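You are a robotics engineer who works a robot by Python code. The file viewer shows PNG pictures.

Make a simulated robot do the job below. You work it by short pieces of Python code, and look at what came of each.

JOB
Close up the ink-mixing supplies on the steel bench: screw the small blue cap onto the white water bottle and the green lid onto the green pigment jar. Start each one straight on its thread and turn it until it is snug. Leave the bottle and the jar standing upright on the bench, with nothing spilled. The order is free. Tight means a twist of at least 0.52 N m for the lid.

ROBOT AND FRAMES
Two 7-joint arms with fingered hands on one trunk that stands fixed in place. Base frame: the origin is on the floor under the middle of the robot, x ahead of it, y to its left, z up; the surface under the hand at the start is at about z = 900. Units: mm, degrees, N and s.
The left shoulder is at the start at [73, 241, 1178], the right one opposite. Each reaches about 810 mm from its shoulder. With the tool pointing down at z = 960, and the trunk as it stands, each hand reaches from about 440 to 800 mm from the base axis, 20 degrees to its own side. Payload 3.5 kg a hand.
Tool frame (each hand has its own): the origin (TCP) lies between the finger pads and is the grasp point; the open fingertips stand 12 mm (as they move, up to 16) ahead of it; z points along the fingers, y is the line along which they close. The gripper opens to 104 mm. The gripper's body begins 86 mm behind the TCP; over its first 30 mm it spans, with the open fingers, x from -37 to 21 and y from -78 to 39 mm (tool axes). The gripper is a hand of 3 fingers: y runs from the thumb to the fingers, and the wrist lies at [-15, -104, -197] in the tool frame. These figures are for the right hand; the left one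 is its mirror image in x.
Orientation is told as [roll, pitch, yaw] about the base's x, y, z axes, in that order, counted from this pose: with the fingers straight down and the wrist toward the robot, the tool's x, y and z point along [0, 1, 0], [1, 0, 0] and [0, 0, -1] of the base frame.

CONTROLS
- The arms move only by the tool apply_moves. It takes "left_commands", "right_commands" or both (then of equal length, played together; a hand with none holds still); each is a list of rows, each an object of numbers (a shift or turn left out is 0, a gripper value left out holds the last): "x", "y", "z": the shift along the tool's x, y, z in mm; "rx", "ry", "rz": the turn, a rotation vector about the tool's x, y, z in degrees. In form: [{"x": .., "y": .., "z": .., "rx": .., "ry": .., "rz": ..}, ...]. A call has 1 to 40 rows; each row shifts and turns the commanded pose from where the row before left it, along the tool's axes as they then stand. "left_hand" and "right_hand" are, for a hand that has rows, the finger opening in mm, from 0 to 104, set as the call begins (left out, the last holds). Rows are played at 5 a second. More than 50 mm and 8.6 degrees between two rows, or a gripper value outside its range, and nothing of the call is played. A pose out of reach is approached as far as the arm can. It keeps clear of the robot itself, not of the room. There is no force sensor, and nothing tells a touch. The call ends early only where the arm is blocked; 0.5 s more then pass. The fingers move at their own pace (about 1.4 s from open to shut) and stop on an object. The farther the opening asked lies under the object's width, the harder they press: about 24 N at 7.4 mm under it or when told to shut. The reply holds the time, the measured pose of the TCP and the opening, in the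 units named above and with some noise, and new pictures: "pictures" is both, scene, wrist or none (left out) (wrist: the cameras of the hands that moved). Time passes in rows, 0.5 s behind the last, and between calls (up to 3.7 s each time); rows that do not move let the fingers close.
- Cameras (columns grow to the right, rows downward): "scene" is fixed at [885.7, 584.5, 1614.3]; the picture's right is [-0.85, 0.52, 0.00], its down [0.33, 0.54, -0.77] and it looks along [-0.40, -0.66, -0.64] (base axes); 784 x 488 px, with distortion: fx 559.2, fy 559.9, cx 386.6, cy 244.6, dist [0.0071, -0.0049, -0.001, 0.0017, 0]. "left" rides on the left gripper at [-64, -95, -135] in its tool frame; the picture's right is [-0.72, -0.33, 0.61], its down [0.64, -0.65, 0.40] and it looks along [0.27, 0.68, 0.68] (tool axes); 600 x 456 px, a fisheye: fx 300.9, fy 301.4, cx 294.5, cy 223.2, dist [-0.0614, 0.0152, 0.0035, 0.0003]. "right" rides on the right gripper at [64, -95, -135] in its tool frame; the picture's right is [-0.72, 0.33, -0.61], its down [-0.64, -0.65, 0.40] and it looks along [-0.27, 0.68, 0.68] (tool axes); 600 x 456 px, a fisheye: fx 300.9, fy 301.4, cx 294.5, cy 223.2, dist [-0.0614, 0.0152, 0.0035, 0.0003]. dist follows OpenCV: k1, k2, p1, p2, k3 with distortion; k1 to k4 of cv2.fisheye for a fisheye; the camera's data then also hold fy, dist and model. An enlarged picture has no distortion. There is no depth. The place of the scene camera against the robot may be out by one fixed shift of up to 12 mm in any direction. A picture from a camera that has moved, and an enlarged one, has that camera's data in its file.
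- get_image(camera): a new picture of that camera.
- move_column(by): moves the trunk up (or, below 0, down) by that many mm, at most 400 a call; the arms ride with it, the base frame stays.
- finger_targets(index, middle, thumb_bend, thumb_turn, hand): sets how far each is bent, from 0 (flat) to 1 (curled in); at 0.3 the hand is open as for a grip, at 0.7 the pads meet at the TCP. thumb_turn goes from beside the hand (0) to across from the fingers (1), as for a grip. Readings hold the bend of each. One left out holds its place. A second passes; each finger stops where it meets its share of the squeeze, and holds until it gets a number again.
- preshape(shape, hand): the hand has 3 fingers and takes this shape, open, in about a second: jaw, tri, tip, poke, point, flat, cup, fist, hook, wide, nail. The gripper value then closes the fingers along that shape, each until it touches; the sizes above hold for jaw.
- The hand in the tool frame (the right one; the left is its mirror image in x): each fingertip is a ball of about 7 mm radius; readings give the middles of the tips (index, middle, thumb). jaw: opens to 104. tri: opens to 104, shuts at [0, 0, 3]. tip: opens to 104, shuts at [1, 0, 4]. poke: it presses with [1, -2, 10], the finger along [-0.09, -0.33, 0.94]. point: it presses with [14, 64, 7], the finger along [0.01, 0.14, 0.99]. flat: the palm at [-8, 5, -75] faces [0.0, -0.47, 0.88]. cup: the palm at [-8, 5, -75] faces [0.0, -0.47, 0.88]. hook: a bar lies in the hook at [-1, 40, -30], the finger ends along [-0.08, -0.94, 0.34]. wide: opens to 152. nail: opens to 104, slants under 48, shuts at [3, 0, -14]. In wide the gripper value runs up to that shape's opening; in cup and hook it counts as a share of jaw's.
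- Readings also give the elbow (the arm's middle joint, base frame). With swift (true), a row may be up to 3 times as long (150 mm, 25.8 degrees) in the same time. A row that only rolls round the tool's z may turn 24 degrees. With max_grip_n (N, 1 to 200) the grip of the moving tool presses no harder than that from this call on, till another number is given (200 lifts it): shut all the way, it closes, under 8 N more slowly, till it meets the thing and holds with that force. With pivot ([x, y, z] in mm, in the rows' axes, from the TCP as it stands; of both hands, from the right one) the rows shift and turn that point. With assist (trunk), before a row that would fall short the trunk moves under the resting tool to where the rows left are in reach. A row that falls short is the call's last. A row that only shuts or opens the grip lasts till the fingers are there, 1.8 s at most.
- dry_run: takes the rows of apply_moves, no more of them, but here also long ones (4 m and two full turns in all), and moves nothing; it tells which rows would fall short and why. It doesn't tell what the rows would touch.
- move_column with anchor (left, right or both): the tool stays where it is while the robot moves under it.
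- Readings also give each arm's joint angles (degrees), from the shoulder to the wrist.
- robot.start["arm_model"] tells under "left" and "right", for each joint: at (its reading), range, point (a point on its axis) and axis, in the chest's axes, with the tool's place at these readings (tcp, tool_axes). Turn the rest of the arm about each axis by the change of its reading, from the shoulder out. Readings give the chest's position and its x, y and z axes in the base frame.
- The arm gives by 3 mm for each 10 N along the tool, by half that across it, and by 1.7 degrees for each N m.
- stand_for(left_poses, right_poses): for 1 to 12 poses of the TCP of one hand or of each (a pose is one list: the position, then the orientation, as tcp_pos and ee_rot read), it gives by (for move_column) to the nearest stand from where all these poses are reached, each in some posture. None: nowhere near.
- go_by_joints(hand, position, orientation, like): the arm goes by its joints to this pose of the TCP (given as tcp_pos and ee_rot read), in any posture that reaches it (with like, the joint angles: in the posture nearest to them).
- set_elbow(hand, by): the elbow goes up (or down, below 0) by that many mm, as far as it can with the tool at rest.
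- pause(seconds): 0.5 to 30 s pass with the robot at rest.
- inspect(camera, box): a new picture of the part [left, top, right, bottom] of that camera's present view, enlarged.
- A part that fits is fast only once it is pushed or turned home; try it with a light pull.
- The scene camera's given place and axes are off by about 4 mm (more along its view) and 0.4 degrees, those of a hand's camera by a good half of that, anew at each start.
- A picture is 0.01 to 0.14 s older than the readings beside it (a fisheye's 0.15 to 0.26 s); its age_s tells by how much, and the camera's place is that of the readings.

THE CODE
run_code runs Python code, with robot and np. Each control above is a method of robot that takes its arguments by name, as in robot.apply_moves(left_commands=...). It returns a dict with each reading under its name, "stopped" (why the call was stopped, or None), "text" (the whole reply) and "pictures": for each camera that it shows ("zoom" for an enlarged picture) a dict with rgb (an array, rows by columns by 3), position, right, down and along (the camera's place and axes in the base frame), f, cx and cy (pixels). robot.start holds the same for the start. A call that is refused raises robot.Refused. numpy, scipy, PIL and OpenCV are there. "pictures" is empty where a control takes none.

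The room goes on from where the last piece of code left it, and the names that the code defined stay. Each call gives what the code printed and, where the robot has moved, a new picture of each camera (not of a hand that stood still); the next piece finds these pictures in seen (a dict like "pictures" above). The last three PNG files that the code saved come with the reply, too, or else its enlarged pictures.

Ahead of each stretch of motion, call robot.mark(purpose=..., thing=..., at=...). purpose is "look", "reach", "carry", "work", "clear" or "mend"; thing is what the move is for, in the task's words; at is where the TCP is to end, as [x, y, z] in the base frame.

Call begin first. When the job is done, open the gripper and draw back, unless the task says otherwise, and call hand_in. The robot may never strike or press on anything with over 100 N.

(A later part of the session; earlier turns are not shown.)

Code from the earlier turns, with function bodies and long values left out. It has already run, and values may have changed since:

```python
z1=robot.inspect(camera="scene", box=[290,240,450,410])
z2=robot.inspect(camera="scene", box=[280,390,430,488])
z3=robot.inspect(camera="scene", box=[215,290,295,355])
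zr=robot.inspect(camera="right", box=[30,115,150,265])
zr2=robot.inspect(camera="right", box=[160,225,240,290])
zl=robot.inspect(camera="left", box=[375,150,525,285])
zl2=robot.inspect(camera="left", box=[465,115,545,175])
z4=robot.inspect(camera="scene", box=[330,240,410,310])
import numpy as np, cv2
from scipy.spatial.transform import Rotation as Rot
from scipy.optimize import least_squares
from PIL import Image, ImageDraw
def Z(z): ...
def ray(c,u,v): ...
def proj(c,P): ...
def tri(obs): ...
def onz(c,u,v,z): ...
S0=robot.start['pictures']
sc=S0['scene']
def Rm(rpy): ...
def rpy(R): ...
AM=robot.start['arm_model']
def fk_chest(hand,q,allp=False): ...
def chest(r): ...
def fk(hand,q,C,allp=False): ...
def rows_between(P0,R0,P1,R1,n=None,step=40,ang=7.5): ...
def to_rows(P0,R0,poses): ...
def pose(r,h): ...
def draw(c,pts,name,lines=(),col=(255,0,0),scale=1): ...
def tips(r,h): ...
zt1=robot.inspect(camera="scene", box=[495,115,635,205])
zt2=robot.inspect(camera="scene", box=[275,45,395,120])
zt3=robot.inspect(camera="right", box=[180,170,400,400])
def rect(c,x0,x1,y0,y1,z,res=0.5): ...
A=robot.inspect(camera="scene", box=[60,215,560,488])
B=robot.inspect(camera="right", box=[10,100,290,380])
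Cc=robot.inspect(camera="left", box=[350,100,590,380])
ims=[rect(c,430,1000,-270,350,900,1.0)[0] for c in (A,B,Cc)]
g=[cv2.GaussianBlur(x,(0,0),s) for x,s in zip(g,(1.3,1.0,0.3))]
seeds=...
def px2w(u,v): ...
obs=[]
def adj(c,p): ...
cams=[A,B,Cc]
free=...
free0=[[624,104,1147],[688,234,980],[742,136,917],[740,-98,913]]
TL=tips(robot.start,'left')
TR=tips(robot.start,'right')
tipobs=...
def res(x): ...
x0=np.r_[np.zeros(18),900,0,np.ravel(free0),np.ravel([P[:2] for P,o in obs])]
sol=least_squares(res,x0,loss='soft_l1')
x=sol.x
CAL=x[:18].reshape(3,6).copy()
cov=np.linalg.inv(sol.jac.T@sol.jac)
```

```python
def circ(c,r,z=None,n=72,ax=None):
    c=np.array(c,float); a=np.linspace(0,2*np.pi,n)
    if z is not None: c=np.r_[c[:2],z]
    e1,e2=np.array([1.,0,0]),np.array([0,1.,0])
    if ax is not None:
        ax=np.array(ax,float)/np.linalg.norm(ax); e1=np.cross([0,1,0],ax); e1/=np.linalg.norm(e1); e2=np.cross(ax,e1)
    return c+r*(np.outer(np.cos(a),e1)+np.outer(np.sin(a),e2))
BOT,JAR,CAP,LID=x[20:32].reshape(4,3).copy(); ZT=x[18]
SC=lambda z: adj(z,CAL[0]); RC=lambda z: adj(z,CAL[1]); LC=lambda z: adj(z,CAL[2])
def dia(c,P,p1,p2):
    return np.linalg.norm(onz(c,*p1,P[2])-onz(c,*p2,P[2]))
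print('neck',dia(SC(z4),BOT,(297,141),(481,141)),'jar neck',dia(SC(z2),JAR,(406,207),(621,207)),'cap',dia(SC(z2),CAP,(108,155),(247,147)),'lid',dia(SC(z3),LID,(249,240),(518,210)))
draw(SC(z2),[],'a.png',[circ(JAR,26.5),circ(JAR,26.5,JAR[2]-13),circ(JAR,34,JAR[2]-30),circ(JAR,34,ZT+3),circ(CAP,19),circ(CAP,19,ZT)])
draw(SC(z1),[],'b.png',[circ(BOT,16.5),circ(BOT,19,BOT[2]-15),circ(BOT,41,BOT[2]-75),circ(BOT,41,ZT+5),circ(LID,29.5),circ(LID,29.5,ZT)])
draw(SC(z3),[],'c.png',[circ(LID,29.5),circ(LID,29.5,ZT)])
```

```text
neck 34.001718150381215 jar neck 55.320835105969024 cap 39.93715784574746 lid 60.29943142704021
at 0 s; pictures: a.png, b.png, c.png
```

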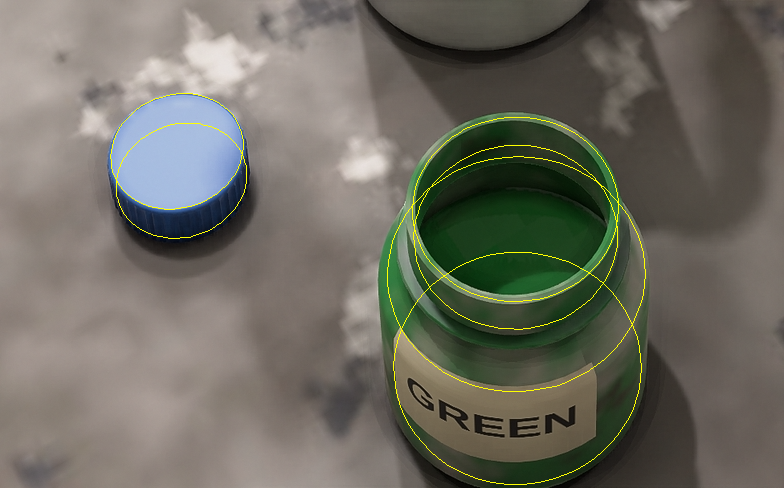

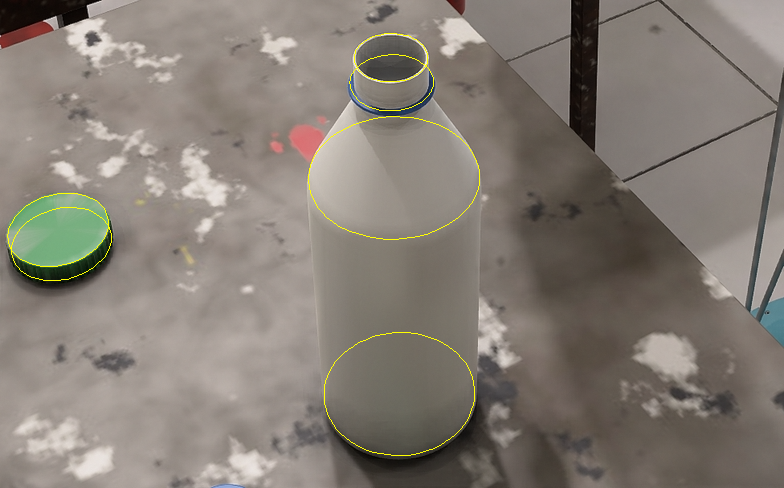

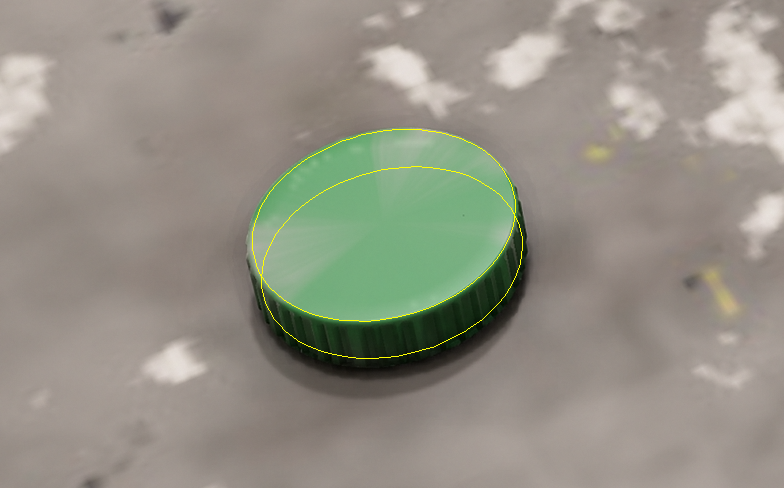

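```python
ZT=901.
o,d=ray(SC(sc),565,200); print('chest door',o+d*(0-o[1])/d[1])
def Cby(by):
    th=np.radians(max(0,8.52-0.07*by)); return np.array([357*np.sin(th),0,1180.7+by]),Rot.from_rotvec([0,th,0]).as_matrix()
def ik(hand,P,R,C,q0,swiv=None,it=40):
    lo,hi=np.array(AM[hand]['range']).T; q=np.array(q0,float)
    for k in range(it):
        p,r,pts,axs=fk(hand,q,C,True)
        e=np.r_[P-p,200*Rot.from_matrix(R@r.T).as_rotvec()]
        if np.linalg.norm(e)<0.05: break
        J=np.vstack([np.cross(axs,p-pts).T,200*axs.T]); w=np.ones(7)
        for _ in range(3):
            Jw=J*w; dq=np.degrees(w*(Jw.T@np.linalg.solve(Jw@Jw.T+20*np.eye(6),e)))
            bad=((q+dq<lo)|(q+dq>hi))&(w>0.5)
            if not bad.any(): break
            w[bad]=0.02
        dq*=min(1,15/np.abs(dq).max()); q=np.clip(q+dq,lo,hi)
    return q,np.linalg.norm(e)
def sweep(hand,P,C,y0):
    q0=np.array(AM[hand]['at'],float); q0[5]=-80
    q,e=ik(hand,P,Rm([0,0,y0]),C,q0,it=100); out=[]
    for s in (1,-1):
        qq=q.copy(); y=y0
        while abs(y-y0)<200:
            q2,e=ik(hand,P,Rm([0,0,y+5*s]),C,qq)
            if e>1: break
            y+=5*s; qq=q2
        out.append((y,np.round(qq).astype(int).tolist()))
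    return out
for by in (0,-100,-150):
    for P in ([610,-90,990],[570,-90,990],[570,-50,990]):
        print(by,P,sweep('right',np.array(P,float),Cby(by),20))
for by in (100,50,0,-50,-100):
    print(by,'bottle',sweep('left',np.array([626,104,1160.]),Cby(by),-20))
```

```text
chest door [ 134.02    0.   1002.73]
0 [610, -90, 990] [(105, [95, 3, -59, 19, 97, -96, -87]), (-90, [98, -17, -84, 20, 52, -113, 119])]
0 [570, -90, 990] [(130, [95, 0, -64, 19, 100, -108, -106]), (-110, [107, -15, -119, 27, 101, -115, 144])]
0 [570, -50, 990] [(125, [95, -2, -63, 21, 100, -103, -98]), (-100, [103, -22, -109, 19, 86, -115, 135])]
-100 [610, -90, 990] [(125, [114, -3, -56, 11, 96, -115, -99]), (-105, [129, -20, -147, 25, 130, -115, 131])]
-100 [570, -90, 990] [(150, [120, 3, -104, 30, 142, -115, -114]), (-120, [136, -16, -147, 40, 143, -115, 151])]
-100 [570, -50, 990] [(145, [116, -2, -86, 25, 128, -115, -105]), (-110, [135, -23, -147, 35, 141, -115, 144])]
-150 [610, -90, 990] [(130, [128, -1, -106, 16, 148, -115, -101]), (-100, [143, -15, -139, 39, 127, -115, 131])]
-150 [570, -90, 990] [(150, [131, 6, -107, 37, 150, -115, -109]), (-115, [150, -16, -147, 48, 145, -115, 147])]
-150 [570, -50, 990] [(150, [133, -4, -121, 28, 163, -115, -113]), (-105, [149, -21, -144, 43, 142, -115, 141])]
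100 bottle [(60, [99, -11, -85, 23, 52, -99, 89]), (-70, [95, 6, -65, 20, 98, -81, -56])]
50 bottle [(65, [108, -11, -85, 26, 55, -107, 92]), (-75, [102, 8, -63, 27, 98, -88, -54])]
0 bottle [(70, [117, -14, -85, 19, 57, -113, 91]), (-80, [111, 7, -61, 24, 99, -95, -56])]
-50 bottle [(70, [130, -15, -105, 18, 80, -114, 90]), (-80, [119, 8, -58, 26, 99, -99, -51])]
-100 bottle [(65, [142, -12, -111, 24, 90, -114, 86]), (-80, [130, 4, -56, 18, 98, -104, -52])]
at 0 s; pictures: none, as the robot has not moved
```

```python
def show(r):
    print('t',r.get('t'),'stopped',r['stopped'])
    for h in ('left','right'):
        if h+'_tcp_pos' in r:
            print(h,r[h+'_tcp_pos'],r[h+'_ee_rot'],'open',r[h+'_opening'],'tips',r[h+'_fingertips'],'\n   q',r[h+'_joint angles'],'elbow',r[h+'_elbow'],'bend',r[h+'_bend'])
    print('chest',r.get('chest position'),r.get('chest axes'))
robot.mark(purpose="reach",thing="green lid and green pigment jar",at=[558,-101,1139])
r=robot.move_column(by=-150); print(r['text']); last=r
```

```text
t: 2.4
left_tcp_pos: [515.2, 277.4, 1206.2]
left_ee_rot: [0.0, -0.2, 0.0]
left_opening: 103.5
left_shape: jaw
left_bend: [0.3, 0.3, 0.3, 0.97]
left_fingertips: [[-5.6, 58.9, 3.3], [11.1, 59.6, 4.1], [0.2, -58.8, 1.6]]
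left_joint angles: [145.5, 43.4, -64.8, 82.9, 86.9, -115.3, 38.8]
left_elbow: [310.2, 429.5, 1177.9]
right_tcp_pos: [556.3, -101.9, 1139.6]
right_ee_rot: [-0.1, -0.1, -0.1]
right_opening: 103.5
right_shape: jaw
right_bend: [0.3, 0.3, 0.3, 0.97]
right_fingertips: [[5.9, 57.8, 2.6], [-10.7, 58.4, 4.5], [0.0, -59.4, 2.2]]
right_joint angles: [130.7, 19.6, -57.7, 85.4, 72.7, -115.4, 58.0]
right_elbow: [391.5, -315.2, 1152.8]
trunk travel left (down, up): [-125.0, 629.0]
chest position: [111.0, 0.2, 1031.3]
chest axes: [[0.9516, 0.0, -0.3075], [0.0, 1.0, 0.0001], [0.3075, -0.0001, 0.9516]]
at 2 s; pictures: scene, right, left
```

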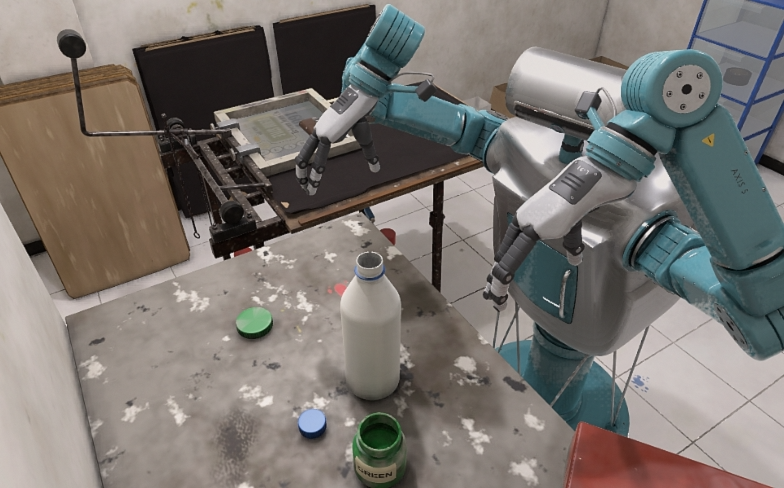

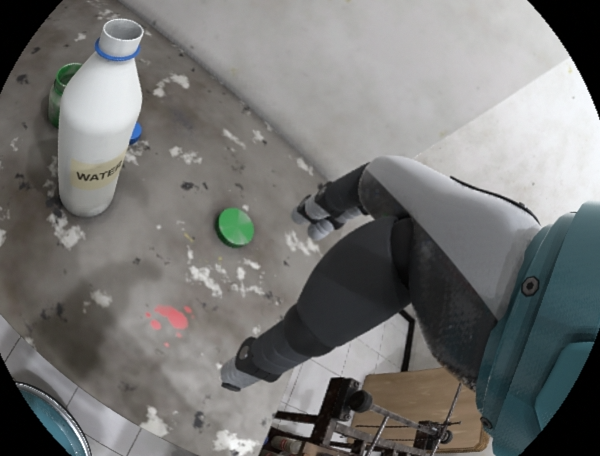

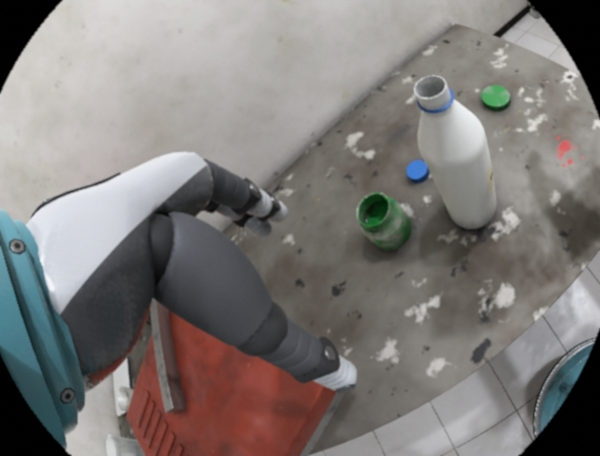

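```python
C1=chest(last)
B2=robot.inspect(camera="right", box=[30,20,330,400])
Cc2=robot.inspect(camera="left", box=[310,50,590,400])
seeds2=seeds+[(308,210),(245,275),(248,440),(175,140),(445,428),(485,558),(515,555),(97,412),(10,480),(500,290)]
VIEWS=[]
def match_view(c,k,seedl=seeds2,m=8,thr=0.9):
    ca=adj(c,CAL[k]); im=rect(ca,430,1000,-270,350,ZT,1.0)[0]; gg=cv2.GaussianBlur(cv2.cvtColor(im,cv2.COLOR_RGB2GRAY).astype(np.float32),(0,0),0.9)
    out=[]
    for n,(u,v) in enumerate(seedl):
        h=18; u0,u1,v0,v1=max(u-h,0),min(u+h,620),max(v-h,0),min(v+h,570)
        T=GREF[v0:v1,u0:u1]; a0,a1,b0,b1=max(u0-m,0),min(u1+m,620),max(v0-m,0),min(v1+m,570)
        if (im[b0:b1,a0:a1].sum(2)==0).any(): continue
        if (px2w(u,v)-ca['position'])@ca['along']<0: continue
        r=cv2.matchTemplate(gg[b0:b1,a0:a1],T,cv2.TM_CCOEFF_NORMED); j,i=np.unravel_index(r.argmax(),r.shape)
        if r.max()>thr and 0<i<r.shape[1]-1 and 0<j<r.shape[0]-1:
            di=0.5*(r[j,i-1]-r[j,i+1])/(r[j,i-1]-2*r[j,i]+r[j,i+1]); dj=0.5*(r[j-1,i]-r[j+1,i])/(r[j-1,i]-2*r[j,i]+r[j+1,i])
            du,dv=a0+i+di-u0,b0+j+dj-v0; P=px2w(u+du,v+dv); P[2]=ZT
            out.append((n,)+tuple(proj(ca,P)[0]))
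    return out
AREF=SC(A); ZREF=ZT
GREF=cv2.GaussianBlur(cv2.cvtColor(rect(AREF,430,1000,-270,350,ZT,1.0)[0],cv2.COLOR_RGB2GRAY).astype(np.float32),(0,0),1.2)
SEEDPX=np.array([proj(AREF,np.r_[px2w(u,v)[:2],ZREF])[0] for u,v in seeds2])
def addview(c,k):
    m=match_view(c,k); print('view',k,len(m),'marks'); 
    if len(m)>=3: VIEWS.append((k,{a:b for a,b in Z(c).items() if a!='rgb'},np.array(m)))
for c,k in ((B,1),(Cc,2),(B2,1),(Cc2,2)): addview(c,k)
tipobs=[(k,{a:b for a,b in Z(c).items() if a!='rgb'},P,u,v) for k,c,P,u,v in tipobs]
def onz_many(c,uv,z):
    c=Z(c); d=np.outer((uv[:,0]-c['cx'])/c['f'],c['right'])+np.outer((uv[:,1]-c['cy'])/c['f'],c['down'])+c['along']
    return c['position']+d*((z-c['position'][2])/d[:,2])[:,None]
def bundle():
    global CAL,ZT,FREE
    nv=len(VIEWS)
    def res(x):
        p=x[:18].reshape(3,6); zt=x[18]; dz=x[19]; F=x[20:32].reshape(4,3); V=x[32:].reshape(-1,6); r=[]
        W=onz_many(adj(A,p[0]),SEEDPX,zt)
        for (k,c,m),v in zip(VIEWS,V):
            ca=adj(adj(c,p[k]),v); Wm=W[m[:,0].astype(int)]
            if 'model' in c: Q=np.array([onz(ca,u,vv,zt) for u,vv in m[:,1:]])
            else: Q=onz_many(ca,m[:,1:],zt)
            r+=list(((Q-Wm)[:,:2]/0.4).ravel())+list(v[:3]/0.5)+list(v[3:]/0.08)
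        for o,P in zip(free,F):
            for k,c,u,v in o:
                ca=adj(c,p[k]); ca=ca if k==0 else adj(ca,V[k-1])
                r+=list((proj(ca,P)[0]-[u,v])/(Z(c)['f']/1200))
        for k,c,P,u,v in tipobs:
            d=np.linalg.norm(P-c['position']); r+=list((proj(adj(c,p[k]),P+[0,0,-dz])[0]-[u,v])*d/c['f']/2)
        r+=list(p[0,:3]/7)+list(p[0,3:]/0.3)
        for k in (1,2): r+=list(p[k,:3]/2)+list(p[k,3:]/0.25)
        r+=[(zt-900)/5,dz/3,(F[3,2]-zt-15)/1.0,(F[2,2]-zt-17)/1.0]
        return np.array(r)
    x0=np.r_[CAL.ravel(),ZT,0,np.ravel(free0),np.zeros(6*nv)]
    sol=least_squares(res,x0,loss='soft_l1'); x=sol.x
    CAL=x[:18].reshape(3,6).copy(); ZT=x[18]; FREE=x[20:32].reshape(4,3)
    sd=np.sqrt(np.diag(np.linalg.inv(sol.jac.T@sol.jac)))
    print(CAL,'\ntable',ZT,'+-',sd[18],'dz',x[19],'\n',FREE,'\n',sd[20:32],'rms',np.sqrt(np.mean(sol.fun**2)))
bundle()
print('redbox corner',tri([(SC(seen['scene']),581,423),(LC(seen['left']),336,389)]))
zb=robot.inspect(camera="left", box=[100,280,380,456])
```

```text
view 1 21 marks
view 2 18 marks
view 1 14 marks
view 2 14 marks
[[-5.44 -8.01 -1.59  0.06 -0.04 -0.05]
 [ 3.62 -3.04  0.72  0.07  0.05 -0.09]
 [ 1.77  0.24  5.33 -0.17  0.39 -0.  ]] 
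table 904.7688015770196 +- 2.3814298272246295 dz 0.20035750071793507 
 [[ 624.53  103.51 1150.77]
 [ 687.71  232.27  985.13]
 [ 740.51  130.21  920.13]
 [ 740.14  -99.02  918.46]] 
 [1.21 1.07 2.   1.45 1.24 2.29 1.57 1.25 2.7  1.56 1.49 2.63] rms 0.7150798422920499
redbox corner (array([ 488.81,  375.  , 1032.61]), [array([-2.3,  2.3,  0.8]), array([ 2.3, -2.3, -0.8])])
at 2 s; pictures: 202_zoom.png, 203_zoom.png, 204_zoom.png
```

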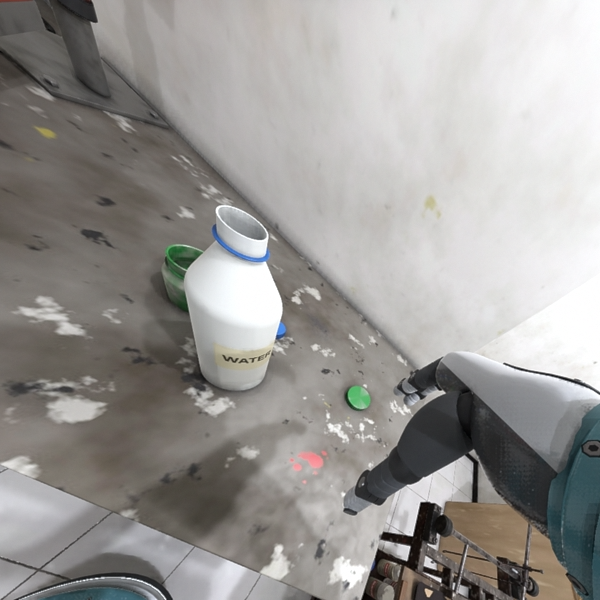

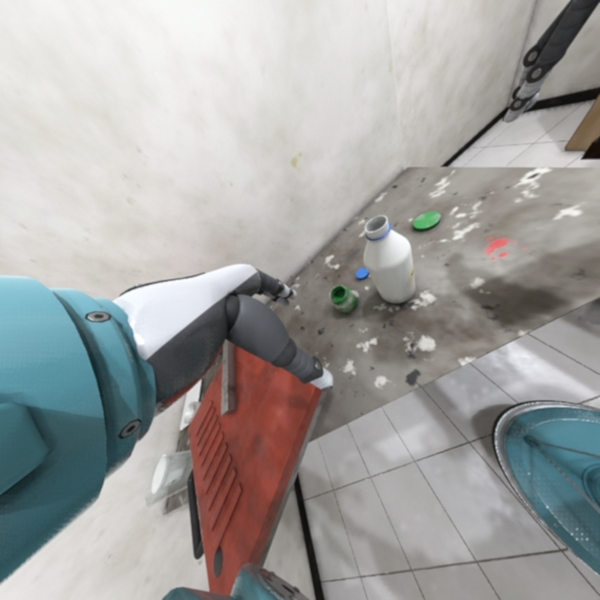

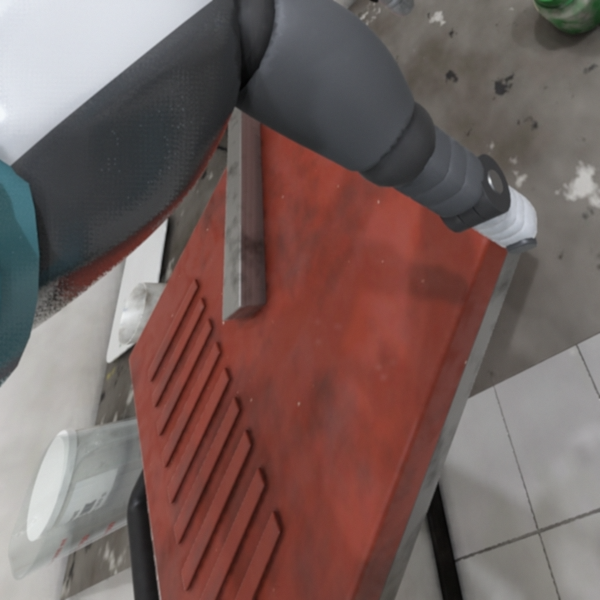

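```python
for uv in [(507,247),(440,430),(350,598),(262,122),(132,360),(145,598)]:
    print(uv,onz(LC(zb),*uv,1032))
for uv in [(323,390),(270,550),(235,342),(188,432)]:
    print(uv,onz(LC(Cc2),*uv,1032))
for uv in [(581,423),(564,487),(783,478)]:
    print(uv,onz(SC(seen['scene']),*uv,1032))
draw(LC(S0['left']),[[489,375,1032]],'a.png',scale=2)
```

```text
(507, 247) [ 485.66  378.2  1032.  ]
(440, 430) [ 413.97  479.8  1032.  ]
(350, 598) [ 360.71  587.58 1032.  ]
(262, 122) [ 783.    676.91 1032.  ]
(132, 360) [ 603.95  975.56 1032.  ]
(145, 598) [ 399.13  866.43 1032.  ]
(323, 390) [ 483.23  377.31 1032.  ]
(270, 550) [ 324.29  587.29 1032.  ]
(235, 342) [ 795.01  677.05 1032.  ]
(188, 432) [ 596.38  978.64 1032.  ]
(581, 423) [ 491.22  372.75 1032.  ]
(564, 487) [ 566.13  419.52 1032.  ]
(783, 478) [ 353.63  536.47 1032.  ]
at 2 s; pictures: a.png
```

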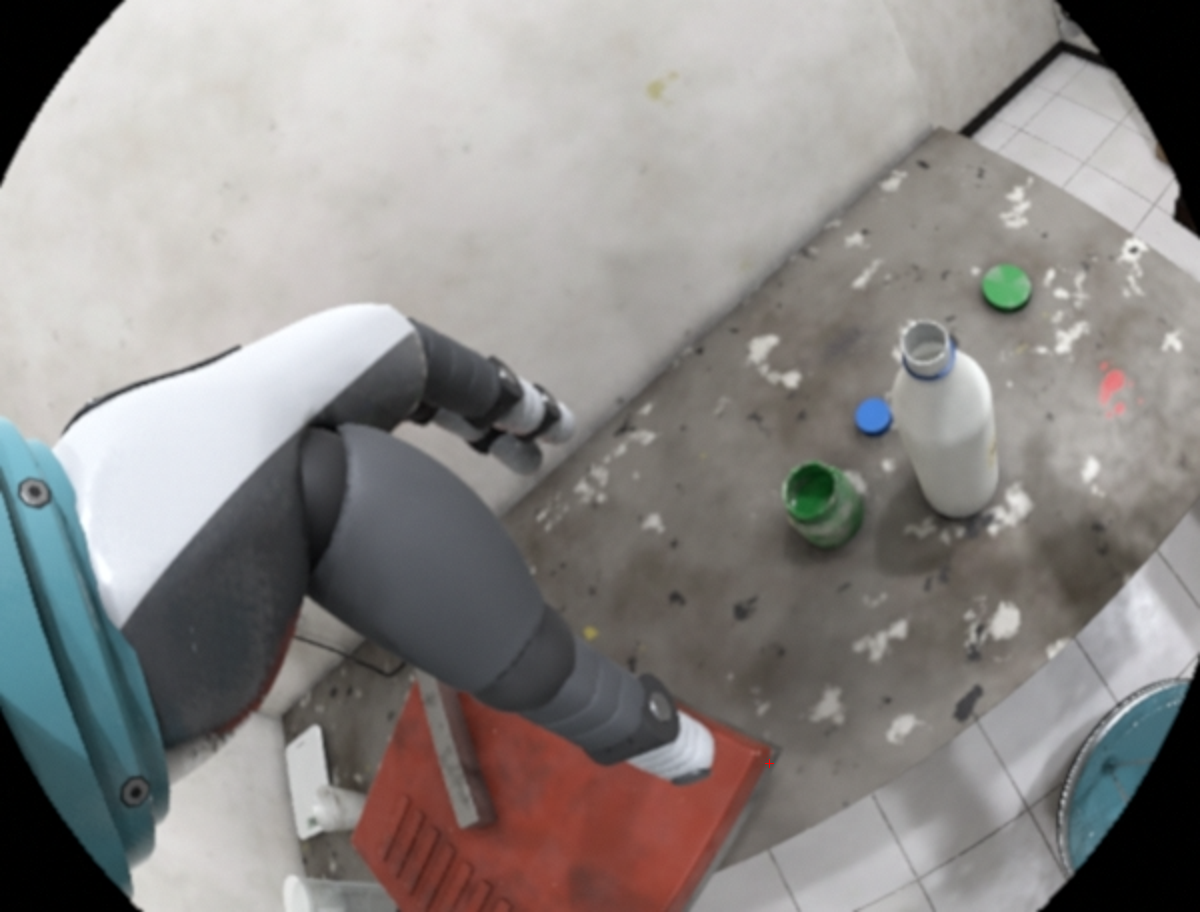

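```python
za=robot.inspect(camera="scene", box=[460,30,784,380])
zc=robot.inspect(camera="scene", box=[280,0,520,200])
def handpts(h):
    s=1 if h=='right' else -1
    L=[((6,59,3),9),((-11,59,4),9),((0,-60,2),9),((9,63,-20),11),((-14,63,-20),11),((12,60,-45),13),((-16,60,-45),13),((10,42,-68),14),((-18,42,-68),14),
       ((-6,22,-92),28),((-8,-5,-108),30),((-10,-35,-128),32),((-12,-65,-150),45),((0,-59,-22),11),((0,-54,-45),14),((0,-50,-70),20),((0,-50,-95),24),((66,-102,-142),22),((50,-110,-175),12),((-15,-104,-197),58)]
    return np.array([(p[0]*s,p[1],p[2]) for p,r in L],float),np.array([r for p,r in L],float)
def spheres(h,q,C):
    P,R,pts,axs=fk(h,q,C,True); hp,hr=handpts(h)
    S=[P+hp@R.T]; Rr=[hr]
    t=np.linspace(0,1,7)[:,None]
    S.append(pts[3]+(pts[5]-pts[3])*t); Rr.append(np.r_[60,54,52,52,52,52,52])
    S.append(pts[1]+(pts[3]-pts[1])*t); Rr.append(np.full(7,58))
    return np.vstack(S),np.concatenate(Rr)
def drawsph(c,S,Rr,name):
    c=Z(c); im=Image.fromarray(c['rgb']).convert('RGB'); d=ImageDraw.Draw(im)
    for p,r in zip(S,Rr):
        u,v=proj(c,p)[0]; k=r*c['f']/((p-c['position'])@c['along']); d.ellipse([u-k,v-k,u+k,v+k],outline=(255,255,0))
    im.save(name)
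drawsph(SC(za),*spheres('left',last['left_joint angles'],C1),'a.png')
drawsph(SC(zc),*spheres('right',last['right_joint angles'],C1),'b.png')
```

```text
at 2 s; pictures: a.png, b.png
```

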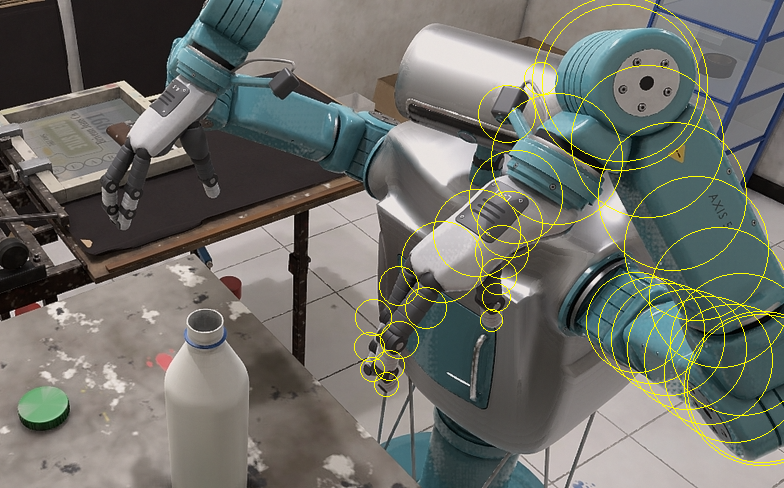

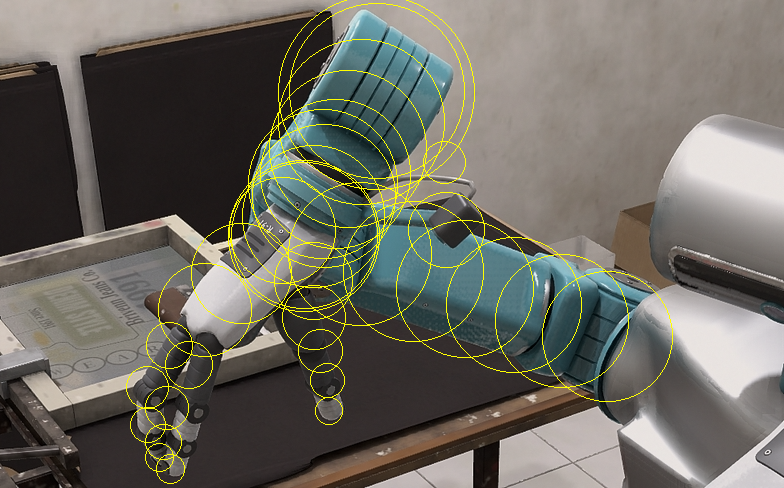

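```python
BOT=np.array([625,103.5,1150.]); JAR=np.array([688.3,232.5,984.]); CAP=np.array([741.5,130.5,919.5]); LID=np.array([741,-99.3,917.5]); ZT=903.
def d_box(S,org,e1,e2,L,zr):
    D=S[:,:2]-org; a=D@e1; b=D@e2
    q=np.stack([np.maximum(-a,a-L[0]),np.maximum(-b,b-L[1]),np.maximum(zr[0]-S[:,2],S[:,2]-zr[1])],1)
    return np.linalg.norm(np.maximum(q,0),axis=1)+np.minimum(q.max(1),0)
def d_cyl(S,c,r,z0,z1):
    q=np.stack([np.linalg.norm(S[:,:2]-c[:2],axis=1)-r,np.maximum(z0-S[:,2],S[:,2]-z1)],1)
    return np.linalg.norm(np.maximum(q,0),axis=1)+np.minimum(q.max(1),0)
def d_bottle(S): return np.minimum.reduce([d_cyl(S,BOT,42,ZT,1085),d_cyl(S,BOT,32,ZT,1110),d_cyl(S,BOT,21,ZT,1152)])
def clear(h,q,C):
    S,Rr=spheres(h,q,C)
    dr=d_box(S,np.array([492,366.]),np.array([0.8,0.6]),np.array([-0.6,0.8]),(450,450),(965,1035))-Rr
    tb=(d_box(S,np.array([420,-280.]),np.array([1,0.]),np.array([0,1.]),(600,1500),(850,ZT))-Rr)[9:]
    return dict(dryer=round(dr.min()),table=round(tb.min()),bottle=round((d_bottle(S)-Rr).min()))
def side(h,phi,al):
    ph,a=np.radians([phi,al]); zh=np.array([np.cos(ph),np.sin(ph),0]); z=zh*np.cos(a)+np.array([0,0,-np.sin(a)])
    y=np.array([-np.sin(ph),np.cos(ph),0])*(1 if h=='left' else -1); return np.stack([np.cross(y,z),y,z],1)
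def swivel(h,q,C):
    _,_,pts,_=fk(h,q,C,True); u=pts[5]-pts[1]; u/=np.linalg.norm(u); dn=np.array([0,0,-1.])+u*u[2]; dn/=np.linalg.norm(dn)
    o=np.cross(u,dn)*(1 if h=='left' else -1); e=pts[3]-pts[1]; return np.degrees(np.arctan2(e@o,e@dn))
def nullscan(h,P,R,C,q0,n=40):
    q,e=ik(h,P,R,C,q0,it=150); out=[q]
    for s in (1,-1):
        qq=q.copy(); prev=None
        for k in range(n):
            p,r,pts,axs=fk(h,qq,C,True); J=np.vstack([np.cross(axs,p-pts).T,200*axs.T]); nv=np.linalg.svd(J)[2][-1]
            if prev is None: nv*=s
            elif nv@prev<0: nv=-nv
            prev=nv; q2,e=ik(h,P,R,C,np.clip(qq+nv*14,*np.array(AM[h]['range']).T))
            if e>0.5 or np.linalg.norm(q2-qq)<4: break
            qq=q2; out.append(qq)
    return sorted(out,key=lambda q:swivel(h,q,C))
qL=np.array(last['left_joint angles']); qR=np.array(last['right_joint angles']); print(swivel('left',qL,C1),swivel('right',qR,C1))
for name,P,phi in (('pick',[688,232,936],-25),('pass',[520,110,950],-45),('work',[590,-85,936],-45)):
    print(name)
    for q in nullscan('left',np.array(P,float),side('left',phi,25),C1,qL)[::2]:
        print('  sw %4.0f'%swivel('left',q,C1),np.round(q),np.round(fk('left',q,C1,True)[2][[3,5]]).tolist(),clear('left',q,C1))
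```

```text
63.412095825750164 72.9310204568413
pick
  sw  -25 [ 50. -23.  11. 118. -25. -72.  63.] [[303.0, 128.0, 803.0], [476.0, 216.0, 1006.0]] {'dryer': 93, 'table': -22, 'bottle': 32}
  sw  -12 [ 49. -12.   3. 118. -22. -77.  74.] [[306.0, 179.0, 786.0], [476.0, 216.0, 1006.0]] {'dryer': 93, 'table': -23, 'bottle': 32}
  sw    8 [ 49.   4.  -8. 118. -15. -83.  91.] [[312.0, 260.0, 784.0], [476.0, 216.0, 1006.0]] {'dryer': 93, 'table': -26, 'bottle': 32}
  sw   28 [ 54.  20. -20. 118.  -8. -86. 108.] [[319.0, 336.0, 808.0], [476.0, 216.0, 1006.0]] {'dryer': 80, 'table': -29, 'bottle': 32}
  sw   46 [ 61.  34. -34. 118.  -0. -87. 125.] [[326.0, 396.0, 853.0], [476.0, 216.0, 1006.0]] {'dryer': 60, 'table': -19, 'bottle': 32}
  sw   63 [ 73.  44. -51. 118.   7. -86. 139.] [[331.0, 434.0, 907.0], [476.0, 216.0, 1006.0]] {'dryer': 44, 'table': 3, 'bottle': 32}
  sw   77 [ 88.  50. -69. 118.  12. -84. 151.] [[336.0, 454.0, 960.0], [476.0, 216.0, 1006.0]] {'dryer': 13, 'table': 29, 'bottle': 32}
  sw   89 [104.  52. -89. 118.  17. -82. 162.] [[339.0, 460.0, 1011.0], [476.0, 216.0, 1006.0]] {'dryer': 6, 'table': 31, 'bottle': 32}
  sw  101 [ 119.   50. -107.  118.   20.  -78.  172.] [[341.0, 455.0, 1058.0], [476.0, 216.0, 1006.0]] {'dryer': 11, 'table': 31, 'bottle': 32}
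pass
  sw   48 [  62.   30.  -44.  144.    5. -107.  125.] [[334.0, 373.0, 844.0], [349.0, 156.0, 1021.0]] {'dryer': 112, 'table': 26, 'bottle': 10}
work
  sw    1 [ 43. -23. -42. 112. -38. -84.  97.] [[266.0, 105.0, 791.0], [385.0, -28.0, 1006.0]] {'dryer': 298, 'table': 29, 'bottle': 60}
  sw   19 [ 54. -13. -49. 112. -29. -93. 109.] [[315.0, 151.0, 802.0], [385.0, -28.0, 1006.0]] {'dryer': 257, 'table': 16, 'bottle': 60}
  sw   38 [ 67.  -4. -59. 112. -18. -99. 125.] [[365.0, 196.0, 839.0], [385.0, -28.0, 1006.0]] {'dryer': 187, 'table': -4, 'bottle': 60}
  sw   57 [  80.    3.  -70.  112.   -5. -102.  141.] [[402.0, 228.0, 893.0], [385.0, -28.0, 1006.0]] {'dryer': 120, 'table': -42, 'bottle': 60}
  sw   75 [  94.    6.  -82.  112.    8. -102.  157.] [[426.0, 245.0, 958.0], [385.0, -28.0, 1006.0]] {'dryer': 78, 'table': -5, 'bottle': 60}
  sw   93 [109.   7. -94. 112.  20. -98. 172.] [[433.0, 247.0, 1027.0], [385.0, -28.0, 1006.0]] {'dryer': 73, 'table': 31, 'bottle': 60}
at 2 s; pictures: none, as the robot has not moved
```

```python
def Cby(by):
    th=np.radians(max(0,8.52-0.0626*by)); return np.array([360*np.sin(th),0,1180.7+by]),Rot.from_rotvec([0,th,0]).as_matrix()
print(Cby(-150)[0])
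for by in (0,-50):
  C=Cby(by)
  for name,P,phi in (('pick',[688,232,936],-25),('pass',[515,105,950],-35),('work',[590,-85,936],-45)):
    print(by,name)
    for q in nullscan('left',np.array(P,float),side('left',phi,25),C,[60,20,-30,100,0,-70,100])[::2]:
        print('  sw %4.0f'%swivel('left',q,C),np.round(q),np.round(fk('left',q,C,True)[2][[3,5]]).tolist(),clear('left',q,C))
print('cap pick')
for by in (-150,-200):
  C=Cby(by)
  for yaw in (-45,-50,-55,-60,-65,-70):
    q,e=ik('left',np.r_[CAP[:2],919],Rm([0,0,yaw]),C,qL,it=150); print(by,yaw,round(e,1),np.round(q),clear('left',q,C))
```

```text
[ 110.71    0.   1030.7 ]
0 pick
  sw  -29 [ 33. -21.  18.  94. -22. -41.  68.] [[217.0, 140.0, 931.0], [476.0, 216.0, 1006.0]] {'dryer': 93, 'table': 31, 'bottle': 32}
  sw  -10 [ 31.  -8.   4.  94. -23. -46.  87.] [[213.0, 200.0, 912.0], [476.0, 216.0, 1006.0]] {'dryer': 93, 'table': 26, 'bottle': 32}
  sw   10 [ 32.   6. -11.  94. -22. -52. 106.] [[217.0, 266.0, 912.0], [476.0, 216.0, 1006.0]] {'dryer': 93, 'table': 26, 'bottle': 32}
  sw   30 [ 36.  19. -26.  94. -19. -57. 123.] [[230.0, 328.0, 934.0], [476.0, 216.0, 1006.0]] {'dryer': 91, 'table': 31, 'bottle': 32}
  sw   50 [ 45.  30. -43.  94. -15. -62. 139.] [[249.0, 376.0, 971.0], [476.0, 216.0, 1006.0]] {'dryer': 81, 'table': 31, 'bottle': 32}
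  sw   67 [ 56.  38. -62.  94. -10. -64. 153.] [[270.0, 405.0, 1016.0], [476.0, 216.0, 1006.0]] {'dryer': 70, 'table': 31, 'bottle': 32}
  sw   82 [ 70.  41. -82.  94.  -5. -66. 166.] [[291.0, 417.0, 1062.0], [476.0, 216.0, 1006.0]] {'dryer': 62, 'table': 31, 'bottle': 32}
0 pass
  sw  -29 [ -2. -23. -14. 129. -28. -50.  74.] [[50.0, 116.0, 902.0], [303.0, 126.0, 1020.0]] {'dryer': 169, 'table': 45, 'bottle': 35}
  sw  -13 [  2. -10. -20. 129. -32. -57.  90.] [[67.0, 180.0, 881.0], [303.0, 126.0, 1020.0]] {'dryer': 169, 'table': 45, 'bottle': 35}
  sw    6 [  9.   6. -30. 129. -33. -67. 107.] [[102.0, 257.0, 877.0], [303.0, 126.0, 1020.0]] {'dryer': 169, 'table': 45, 'bottle': 35}
  sw   26 [ 19.  19. -42. 129. -31. -77. 123.] [[148.0, 323.0, 896.0], [303.0, 126.0, 1020.0]] {'dryer': 169, 'table': 45, 'bottle': 35}
  sw   44 [ 32.  30. -56. 129. -27. -85. 138.] [[197.0, 370.0, 933.0], [303.0, 126.0, 1020.0]] {'dryer': 169, 'table': 45, 'bottle': 35}
  sw   60 [ 47.  36. -72. 129. -21. -91. 152.] [[242.0, 396.0, 980.0], [303.0, 126.0, 1020.0]] {'dryer': 122, 'table': 45, 'bottle': 35}
  sw   74 [ 63.  38. -89. 129. -15. -95. 165.] [[281.0, 404.0, 1030.0], [303.0, 126.0, 1020.0]] {'dryer': 86, 'table': 45, 'bottle': 35}
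0 work
  sw  -11 [ 22. -22. -32.  92. -44. -51. 106.] [[162.0, 116.0, 916.0], [385.0, -28.0, 1006.0]] {'dryer': 337, 'table': 31, 'bottle': 60}
  sw   11 [ 32. -10. -45.  92. -37. -62. 120.] [[208.0, 170.0, 916.0], [385.0, -28.0, 1006.0]] {'dryer': 288, 'table': 31, 'bottle': 60}
  sw   32 [ 43.  -1. -59.  92. -29. -70. 135.] [[258.0, 212.0, 939.0], [385.0, -28.0, 1006.0]] {'dryer': 221, 'table': 31, 'bottle': 60}
  sw   52 [ 56.   5. -75.  92. -19. -76. 149.] [[303.0, 238.0, 980.0], [385.0, -28.0, 1006.0]] {'dryer': 168, 'table': 31, 'bottle': 60}
  sw   72 [ 70.   7. -91.  92.  -9. -80. 164.] [[339.0, 247.0, 1033.0], [385.0, -28.0, 1006.0]] {'dryer': 134, 'table': 31, 'bottle': 60}
-50 pick
  sw  -29 [ 37. -23.  16. 104. -22. -51.  65.] [[238.0, 130.0, 885.0], [476.0, 216.0, 1006.0]] {'dryer': 93, 'table': 15, 'bottle': 32}
  sw   -9 [ 35.  -9.   3. 104. -21. -57.  83.] [[236.0, 197.0, 863.0], [476.0, 216.0, 1006.0]] {'dryer': 93, 'table': 8, 'bottle': 32}
  sw   11 [ 36.   7. -11. 104. -19. -62. 101.] [[241.0, 271.0, 864.0], [476.0, 216.0, 1006.0]] {'dryer': 93, 'table': 8, 'bottle': 32}
  sw   31 [ 41.  21. -25. 104. -14. -67. 118.] [[253.0, 339.0, 889.0], [476.0, 216.0, 1006.0]] {'dryer': 88, 'table': 14, 'bottle': 32}
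  sw   50 [ 49.  33. -41. 104.  -9. -70. 134.] [[270.0, 390.0, 932.0], [476.0, 216.0, 1006.0]] {'dryer': 73, 'table': 27, 'bottle': 32}
  sw   66 [ 61.  41. -59. 104.  -4. -72. 149.] [[287.0, 421.0, 981.0], [476.0, 216.0, 1006.0]] {'dryer': 62, 'table': 31, 'bottle': 32}
  sw   81 [ 76.  45. -79. 104.   0. -72. 161.] [[304.0, 435.0, 1030.0], [476.0, 216.0, 1006.0]] {'dryer': 49, 'table': 31, 'bottle': 32}
  sw   94 [ 89.  46. -97. 104.   4. -72. 172.] [[318.0, 436.0, 1074.0], [476.0, 216.0, 1006.0]] {'dryer': 45, 'table': 31, 'bottle': 32}
-50 pass
  sw  -27 [  3. -23. -19. 138. -31. -62.  72.] [[80.0, 114.0, 852.0], [303.0, 126.0, 1020.0]] {'dryer': 169, 'table': 45, 'bottle': 35}
  sw  -13 [  8. -11. -24. 138. -33. -69.  85.] [[101.0, 172.0, 832.0], [303.0, 126.0, 1020.0]] {'dryer': 169, 'table': 45, 'bottle': 35}
  sw    7 [ 17.   5. -32. 138. -32. -79. 102.] [[143.0, 251.0, 828.0], [303.0, 126.0, 1020.0]] {'dryer': 169, 'table': 45, 'bottle': 35}
  sw   27 [ 27.  19. -43. 138. -28. -88. 118.] [[191.0, 319.0, 851.0], [303.0, 126.0, 1020.0]] {'dryer': 169, 'table': 45, 'bottle': 35}
  sw   44 [ 40.  29. -56. 138. -22. -96. 134.] [[239.0, 367.0, 893.0], [303.0, 126.0, 1020.0]] {'dryer': 154, 'table': 45, 'bottle': 35}
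  sw   60 [  56.   36.  -71.  138.  -16. -101.  148.] [[280.0, 394.0, 945.0], [303.0, 126.0, 1020.0]] {'dryer': 94, 'table': 45, 'bottle': 35}
  sw   75 [  72.   38.  -87.  138.   -9. -104.  162.] [[314.0, 405.0, 1001.0], [303.0, 126.0, 1020.0]] {'dryer': 60, 'table': 45, 'bottle': 35}
  sw   85 [  83.   38.  -98.  138.   -3. -105.  172.] [[334.0, 403.0, 1042.0], [303.0, 126.0, 1020.0]] {'dryer': 45, 'table': 45, 'bottle': 35}
-50 work
  sw  -10 [ 26. -22. -35. 101. -42. -61. 100.] [[184.0, 110.0, 869.0], [385.0, -28.0, 1006.0]] {'dryer': 334, 'table': 31, 'bottle': 60}
  sw   12 [ 37. -10. -46. 101. -34. -71. 115.] [[236.0, 166.0, 870.0], [385.0, -28.0, 1006.0]] {'dryer': 278, 'table': 31, 'bottle': 60}
  sw   33 [ 49.  -1. -59. 101. -25. -80. 130.] [[288.0, 211.0, 897.0], [385.0, -28.0, 1006.0]] {'dryer': 205, 'table': 31, 'bottle': 60}
  sw   53 [ 63.   5. -73. 101. -15. -85. 145.] [[334.0, 240.0, 944.0], [385.0, -28.0, 1006.0]] {'dryer': 143, 'table': 31, 'bottle': 60}
  sw   72 [ 77.   7. -88. 101.  -4. -88. 160.] [[368.0, 251.0, 1002.0], [385.0, -28.0, 1006.0]] {'dryer': 109, 'table': 31, 'bottle': 60}
  sw   87 [ 88.   7. -99. 101.   4. -88. 172.] [[386.0, 248.0, 1052.0], [385.0, -28.0, 1006.0]] {'dryer': 100, 'table': 31, 'bottle': 60}
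cap pick
-150 -45 0.0 [110.  18. -69.  46.  88. -71. -19.] {'dryer': 26, 'table': 27, 'bottle': -11}
-150 -50 0.0 [110.  16. -68.  41.  91. -73. -28.] {'dryer': 33, 'table': 27, 'bottle': -1}
-150 -55 0.0 [111.  13. -67.  34.  93. -75. -36.] {'dryer': 44, 'table': 27, 'bottle': 9}
-150 -60 0.0 [113.   9. -66.  23.  96. -78. -47.] {'dryer': 64, 'table': 27, 'bottle': 19}
-150 -65 8.2 [115.   3. -66.   8.  99. -81. -60.] {'dryer': 92, 'table': 25, 'bottle': 28}
-150 -70 9.7 [113.   4. -53.  12.  87. -83. -62.] {'dryer': 82, 'table': 25, 'bottle': 35}
-200 -45 0.0 [117.  20. -67.  50.  88. -77. -15.] {'dryer': 13, 'table': 27, 'bottle': -11}
-200 -50 0.0 [117.  18. -66.  46.  90. -78. -23.] {'dryer': 17, 'table': 27, 'bottle': -1}
-200 -55 0.0 [118.  16. -65.  40.  93. -80. -31.] {'dryer': 24, 'table': 27, 'bottle': 9}
-200 -60 0.0 [119.  13. -65.  33.  95. -82. -39.] {'dryer': 36, 'table': 27, 'bottle': 19}
-200 -65 0.0 [121.   8. -64.  20.  96. -85. -50.] {'dryer': 60, 'table': 27, 'bottle': 29}
-200 -70 4.6 [122.   5. -58.  13.  92. -88. -58.] {'dryer': 74, 'table': 26, 'bottle': 37}
at 2 s; pictures: none, as the robot has not moved
```

```python
from scipy.interpolate import PchipInterpolator, CubicSpline
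def path(keys,step=36,ang=7.0,ease=True,n=None,nmin=2):
    """keys: list of (P,R); smooth path through them, eased, as list of poses"""
    P=np.array([k[0] for k in keys],float); Rs=Rot.from_matrix(np.array([k[1] for k in keys]))
    d=[max(np.linalg.norm(P[i+1]-P[i])/step,np.degrees((Rs[i].inv()*Rs[i+1]).magnitude())/ang,1e-3) for i in range(len(P)-1)]
    s=np.r_[0,np.cumsum(d)]; fp=PchipInterpolator(s,P)
    from scipy.spatial.transform import RotationSpline, Slerp
    fr=Slerp(s,Rs)
    N=n or max(nmin,int(np.ceil(s[-1]+(2 if ease else 0))))
    w=np.ones(N)
    if ease and N>=5: w[0]=w[-1]=0.35; w[1]=w[-2]=0.75
    elif ease and N>=3: w[0]=w[-1]=0.6
    u=np.minimum(np.cumsum(w)/w.sum()*s[-1],s[-1])
    return [(fp(t),fr(t).as_matrix()) for t in u]
def simulate(h,poses,q,C,verbose=False):
    out=[]
    for P,R in poses:
        q,e=ik(h,P,R,C,q); c=clear(h,q,C); out.append((e,c))
        if verbose: print(np.round(P),np.round(rpy(R)),round(e,1),np.round(q),c)
    print(h,'rows',len(poses),'max ik err',round(max(o[0] for o in out),1),{k:min(o[1][k] for o in out) for k in out[0][1]})
    return q
def dry_tips(h,rows):
    r=robot.dry_run(**{h+'_commands':rows})
    return np.array(r[h+' fingertips at the last pose, as now bent (base frame)'])
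def cmd_pose(h,r):
    """the pose the next rows start from, read from dry runs"""
    T=np.array(r[h+'_fingertips']); ds=[np.array(v,float) for v in ((900.3,0,0),(-900.6,0.3,0.4),(0.5,900.2,0.7),(0.8,-900.7,0.2),(0.2,0.6,900.5),(0.4,0.9,-900.1))]
    X=[];Y=[]
    for d in ds:
        Y.append(dry_tips(h,[dict(x=d[0],y=d[1],z=d[2])])); X.append(T+d)
    X=np.vstack(X);Y=np.vstack(Y); Rr=Rot.align_vectors(Y-Y.mean(0),X-X.mean(0))[0].as_matrix()
    return Y.mean(0)-Rr@X.mean(0),Rr
CMD={}
for h in ('left','right'):
    CMD[h]=cmd_pose(h,last); print(h,CMD[h][0],rpy(CMD[h][1]))
keys=[CMD['left'],([630,245,1090],Rm([0,0,-36])),([700,178,1022],Rm([0,0,-56])),([735,137,955],Rm([0,0,-60]))]
ps=path(keys); q=simulate('left',ps,qL,C1,True)
ps2=ps+path([ps[-1],(np.r_[CAP[:2],919],Rm([0,0,-60]))],step=12)
print(robot.dry_run(left_commands=to_rows(*CMD['left'],ps2))['text'])
```

```text
left [ 515.22  278.33 1204.45] [-0.  0. -0.]
right [ 558.18 -101.9  1138.06] [-0.02  0.02  0.05]
[ 523.  278. 1197.] [-0.  0. -2.] 0.0 [ 144.   44.  -65.   83.   87. -113.   37.] {'dryer': 112, 'table': 219, 'bottle': 147}
[ 539.  276. 1180.] [-0.  0. -7.] 0.0 [ 140.   45.  -64.   83.   88. -110.   32.] {'dryer': 99, 'table': 210, 'bottle': 134}
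[ 561.  272. 1158.] [ -0.   0. -14.] 0.0 [ 136.   45.  -64.   82.   89. -105.   25.] {'dryer': 82, 'table': 198, 'bottle': 115}
[ 583.  265. 1137.] [ -0.   0. -21.] 0.0 [ 132.   45.  -64.   80.   90. -100.   18.] {'dryer': 68, 'table': 184, 'bottle': 96}
[ 604.  257. 1115.] [ -0.   0. -28.] 0.0 [129.  43. -64.  77.  91. -96.  10.] {'dryer': 56, 'table': 170, 'bottle': 77}
[ 625.  247. 1095.] [ -0.   0. -34.] 0.0 [126.  41. -63.  73.  92. -93.   1.] {'dryer': 47, 'table': 157, 'bottle': 64}
[ 647.  234. 1075.] [  0.   0. -41.] 0.0 [123.  38. -64.  67.  93. -91.  -7.] {'dryer': 40, 'table': 146, 'bottle': 52}
[ 668.  213. 1056.] [  0.   0. -46.] 0.0 [121.  32. -64.  60.  94. -89. -16.] {'dryer': 38, 'table': 139, 'bottle': 43}
[ 689.  191. 1036.] [  0.   0. -52.] 0.0 [120.  26. -64.  50.  95. -88. -25.] {'dryer': 40, 'table': 133, 'bottle': 42}
[ 706.  171. 1013.] [  0.   0. -57.] 0.0 [119.  21. -64.  41.  95. -86. -33.] {'dryer': 45, 'table': 121, 'bottle': 44}
[721. 154. 987.] [  0.   0. -58.] 0.0 [117.  16. -65.  34.  95. -84. -38.] {'dryer': 50, 'table': 95, 'bottle': 45}
[731. 142. 965.] [  0.   0. -59.] 0.0 [116.  12. -65.  27.  95. -82. -43.] {'dryer': 60, 'table': 73, 'bottle': 34}
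[735. 137. 955.] [  0.   0. -60.] 0.0 [116.   9. -65.  23.  95. -82. -46.] {'dryer': 68, 'table': 63, 'bottle': 26}
left rows 13 max ik err 0.0 {'dryer': 38, 'table': 63, 'bottle': 26}
every row is in reach
left fingertips at the last pose, as now bent (base frame): [[766.0, 77.0, 916.0], [781.0, 85.0, 915.0], [712.0, 182.0, 917.0]]
at 2 s; pictures: scene
```

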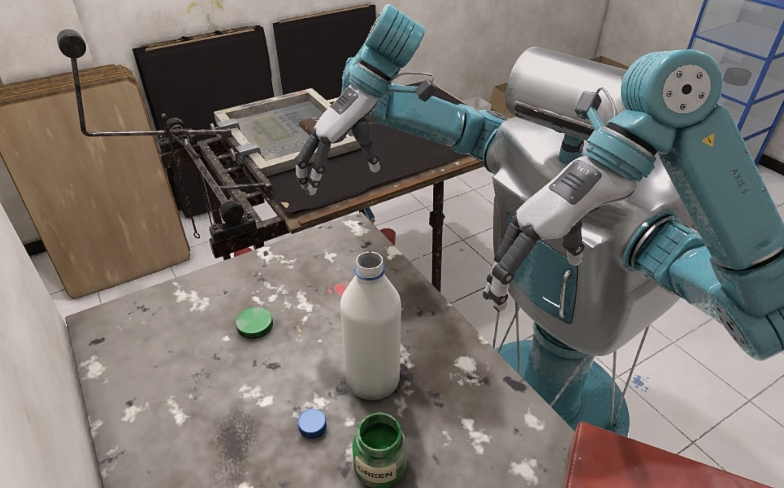

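```python
def worst(h,poses,q,C,swr=(-20,110)):
    for P,R in poses:
        q,e=ik(h,P,R,C,q); qs=[x for x in nullscan(h,P,R,C,q,n=14) if swr[0]<swivel(h,x,C)<swr[1]]
        cs=[clear(h,x,C) for x in qs]
        if cs: print(np.round(P),'sw',round(swivel(h,qs[0],C)),round(swivel(h,qs[-1],C)),{k:min(c[k] for c in cs) for k in cs[0]})
worst('left',ps,qL,C1)
keys=[CMD['left'],([625,225,1095],Rm([0,0,-28])),([700,172,1022],Rm([0,0,-52])),([735,137,955],Rm([0,0,-60]))]
ps=path(keys); print(); worst('left',ps,qL,C1)
```

```text
[ 523.  278. 1197.] sw 61 92 {'dryer': 108, 'table': 215, 'bottle': 147}
[ 539.  276. 1180.] sw 56 96 {'dryer': 83, 'table': 196, 'bottle': 134}
[ 561.  272. 1158.] sw 48 99 {'dryer': 54, 'table': 165, 'bottle': 115}
[ 583.  265. 1137.] sw 41 107 {'dryer': 31, 'table': 135, 'bottle': 96}
[ 604.  257. 1115.] sw 34 108 {'dryer': 18, 'table': 111, 'bottle': 77}
[ 625.  247. 1095.] sw 28 110 {'dryer': 13, 'table': 92, 'bottle': 64}
[ 647.  234. 1075.] sw 21 104 {'dryer': 15, 'table': 80, 'bottle': 52}
[ 668.  213. 1056.] sw 11 106 {'dryer': 19, 'table': 76, 'bottle': 43}
[ 689.  191. 1036.] sw -14 109 {'dryer': 28, 'table': 81, 'bottle': 42}
[ 706.  171. 1013.] sw -11 102 {'dryer': 38, 'table': 88, 'bottle': 44}
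[721. 154. 987.] sw -12 103 {'dryer': 48, 'table': 90, 'bottle': 45}
[731. 142. 965.] sw -13 104 {'dryer': 60, 'table': 73, 'bottle': 34}
[735. 137. 955.] sw -13 104 {'dryer': 68, 'table': 63, 'bottle': 26}

[ 523.  275. 1196.] sw 62 93 {'dryer': 108, 'table': 215, 'bottle': 145}
[ 541.  268. 1179.] sw 57 97 {'dryer': 85, 'table': 196, 'bottle': 127}
[ 563.  258. 1156.] sw 50 101 {'dryer': 55, 'table': 165, 'bottle': 103}
[ 585.  247. 1134.] sw 44 103 {'dryer': 33, 'table': 135, 'bottle': 82}
[ 607.  235. 1113.] sw 37 104 {'dryer': 19, 'table': 109, 'bottle': 62}
[ 628.  223. 1092.] sw 29 106 {'dryer': 15, 'table': 88, 'bottle': 49}
[ 650.  210. 1073.] sw 20 107 {'dryer': 16, 'table': 74, 'bottle': 42}
[ 671.  195. 1054.] sw 8 108 {'dryer': 20, 'table': 68, 'bottle': 40}
[ 690.  180. 1035.] sw -17 110 {'dryer': 26, 'table': 73, 'bottle': 41}
[ 707.  166. 1012.] sw -19 102 {'dryer': 34, 'table': 79, 'bottle': 43}
[721. 152. 986.] sw -11 103 {'dryer': 44, 'table': 83, 'bottle': 44}
[731. 142. 965.] sw -13 103 {'dryer': 58, 'table': 73, 'bottle': 32}
[735. 137. 955.] sw -14 104 {'dryer': 68, 'table': 63, 'bottle': 26}
at 2 s; pictures: none, as the robot has not moved
```

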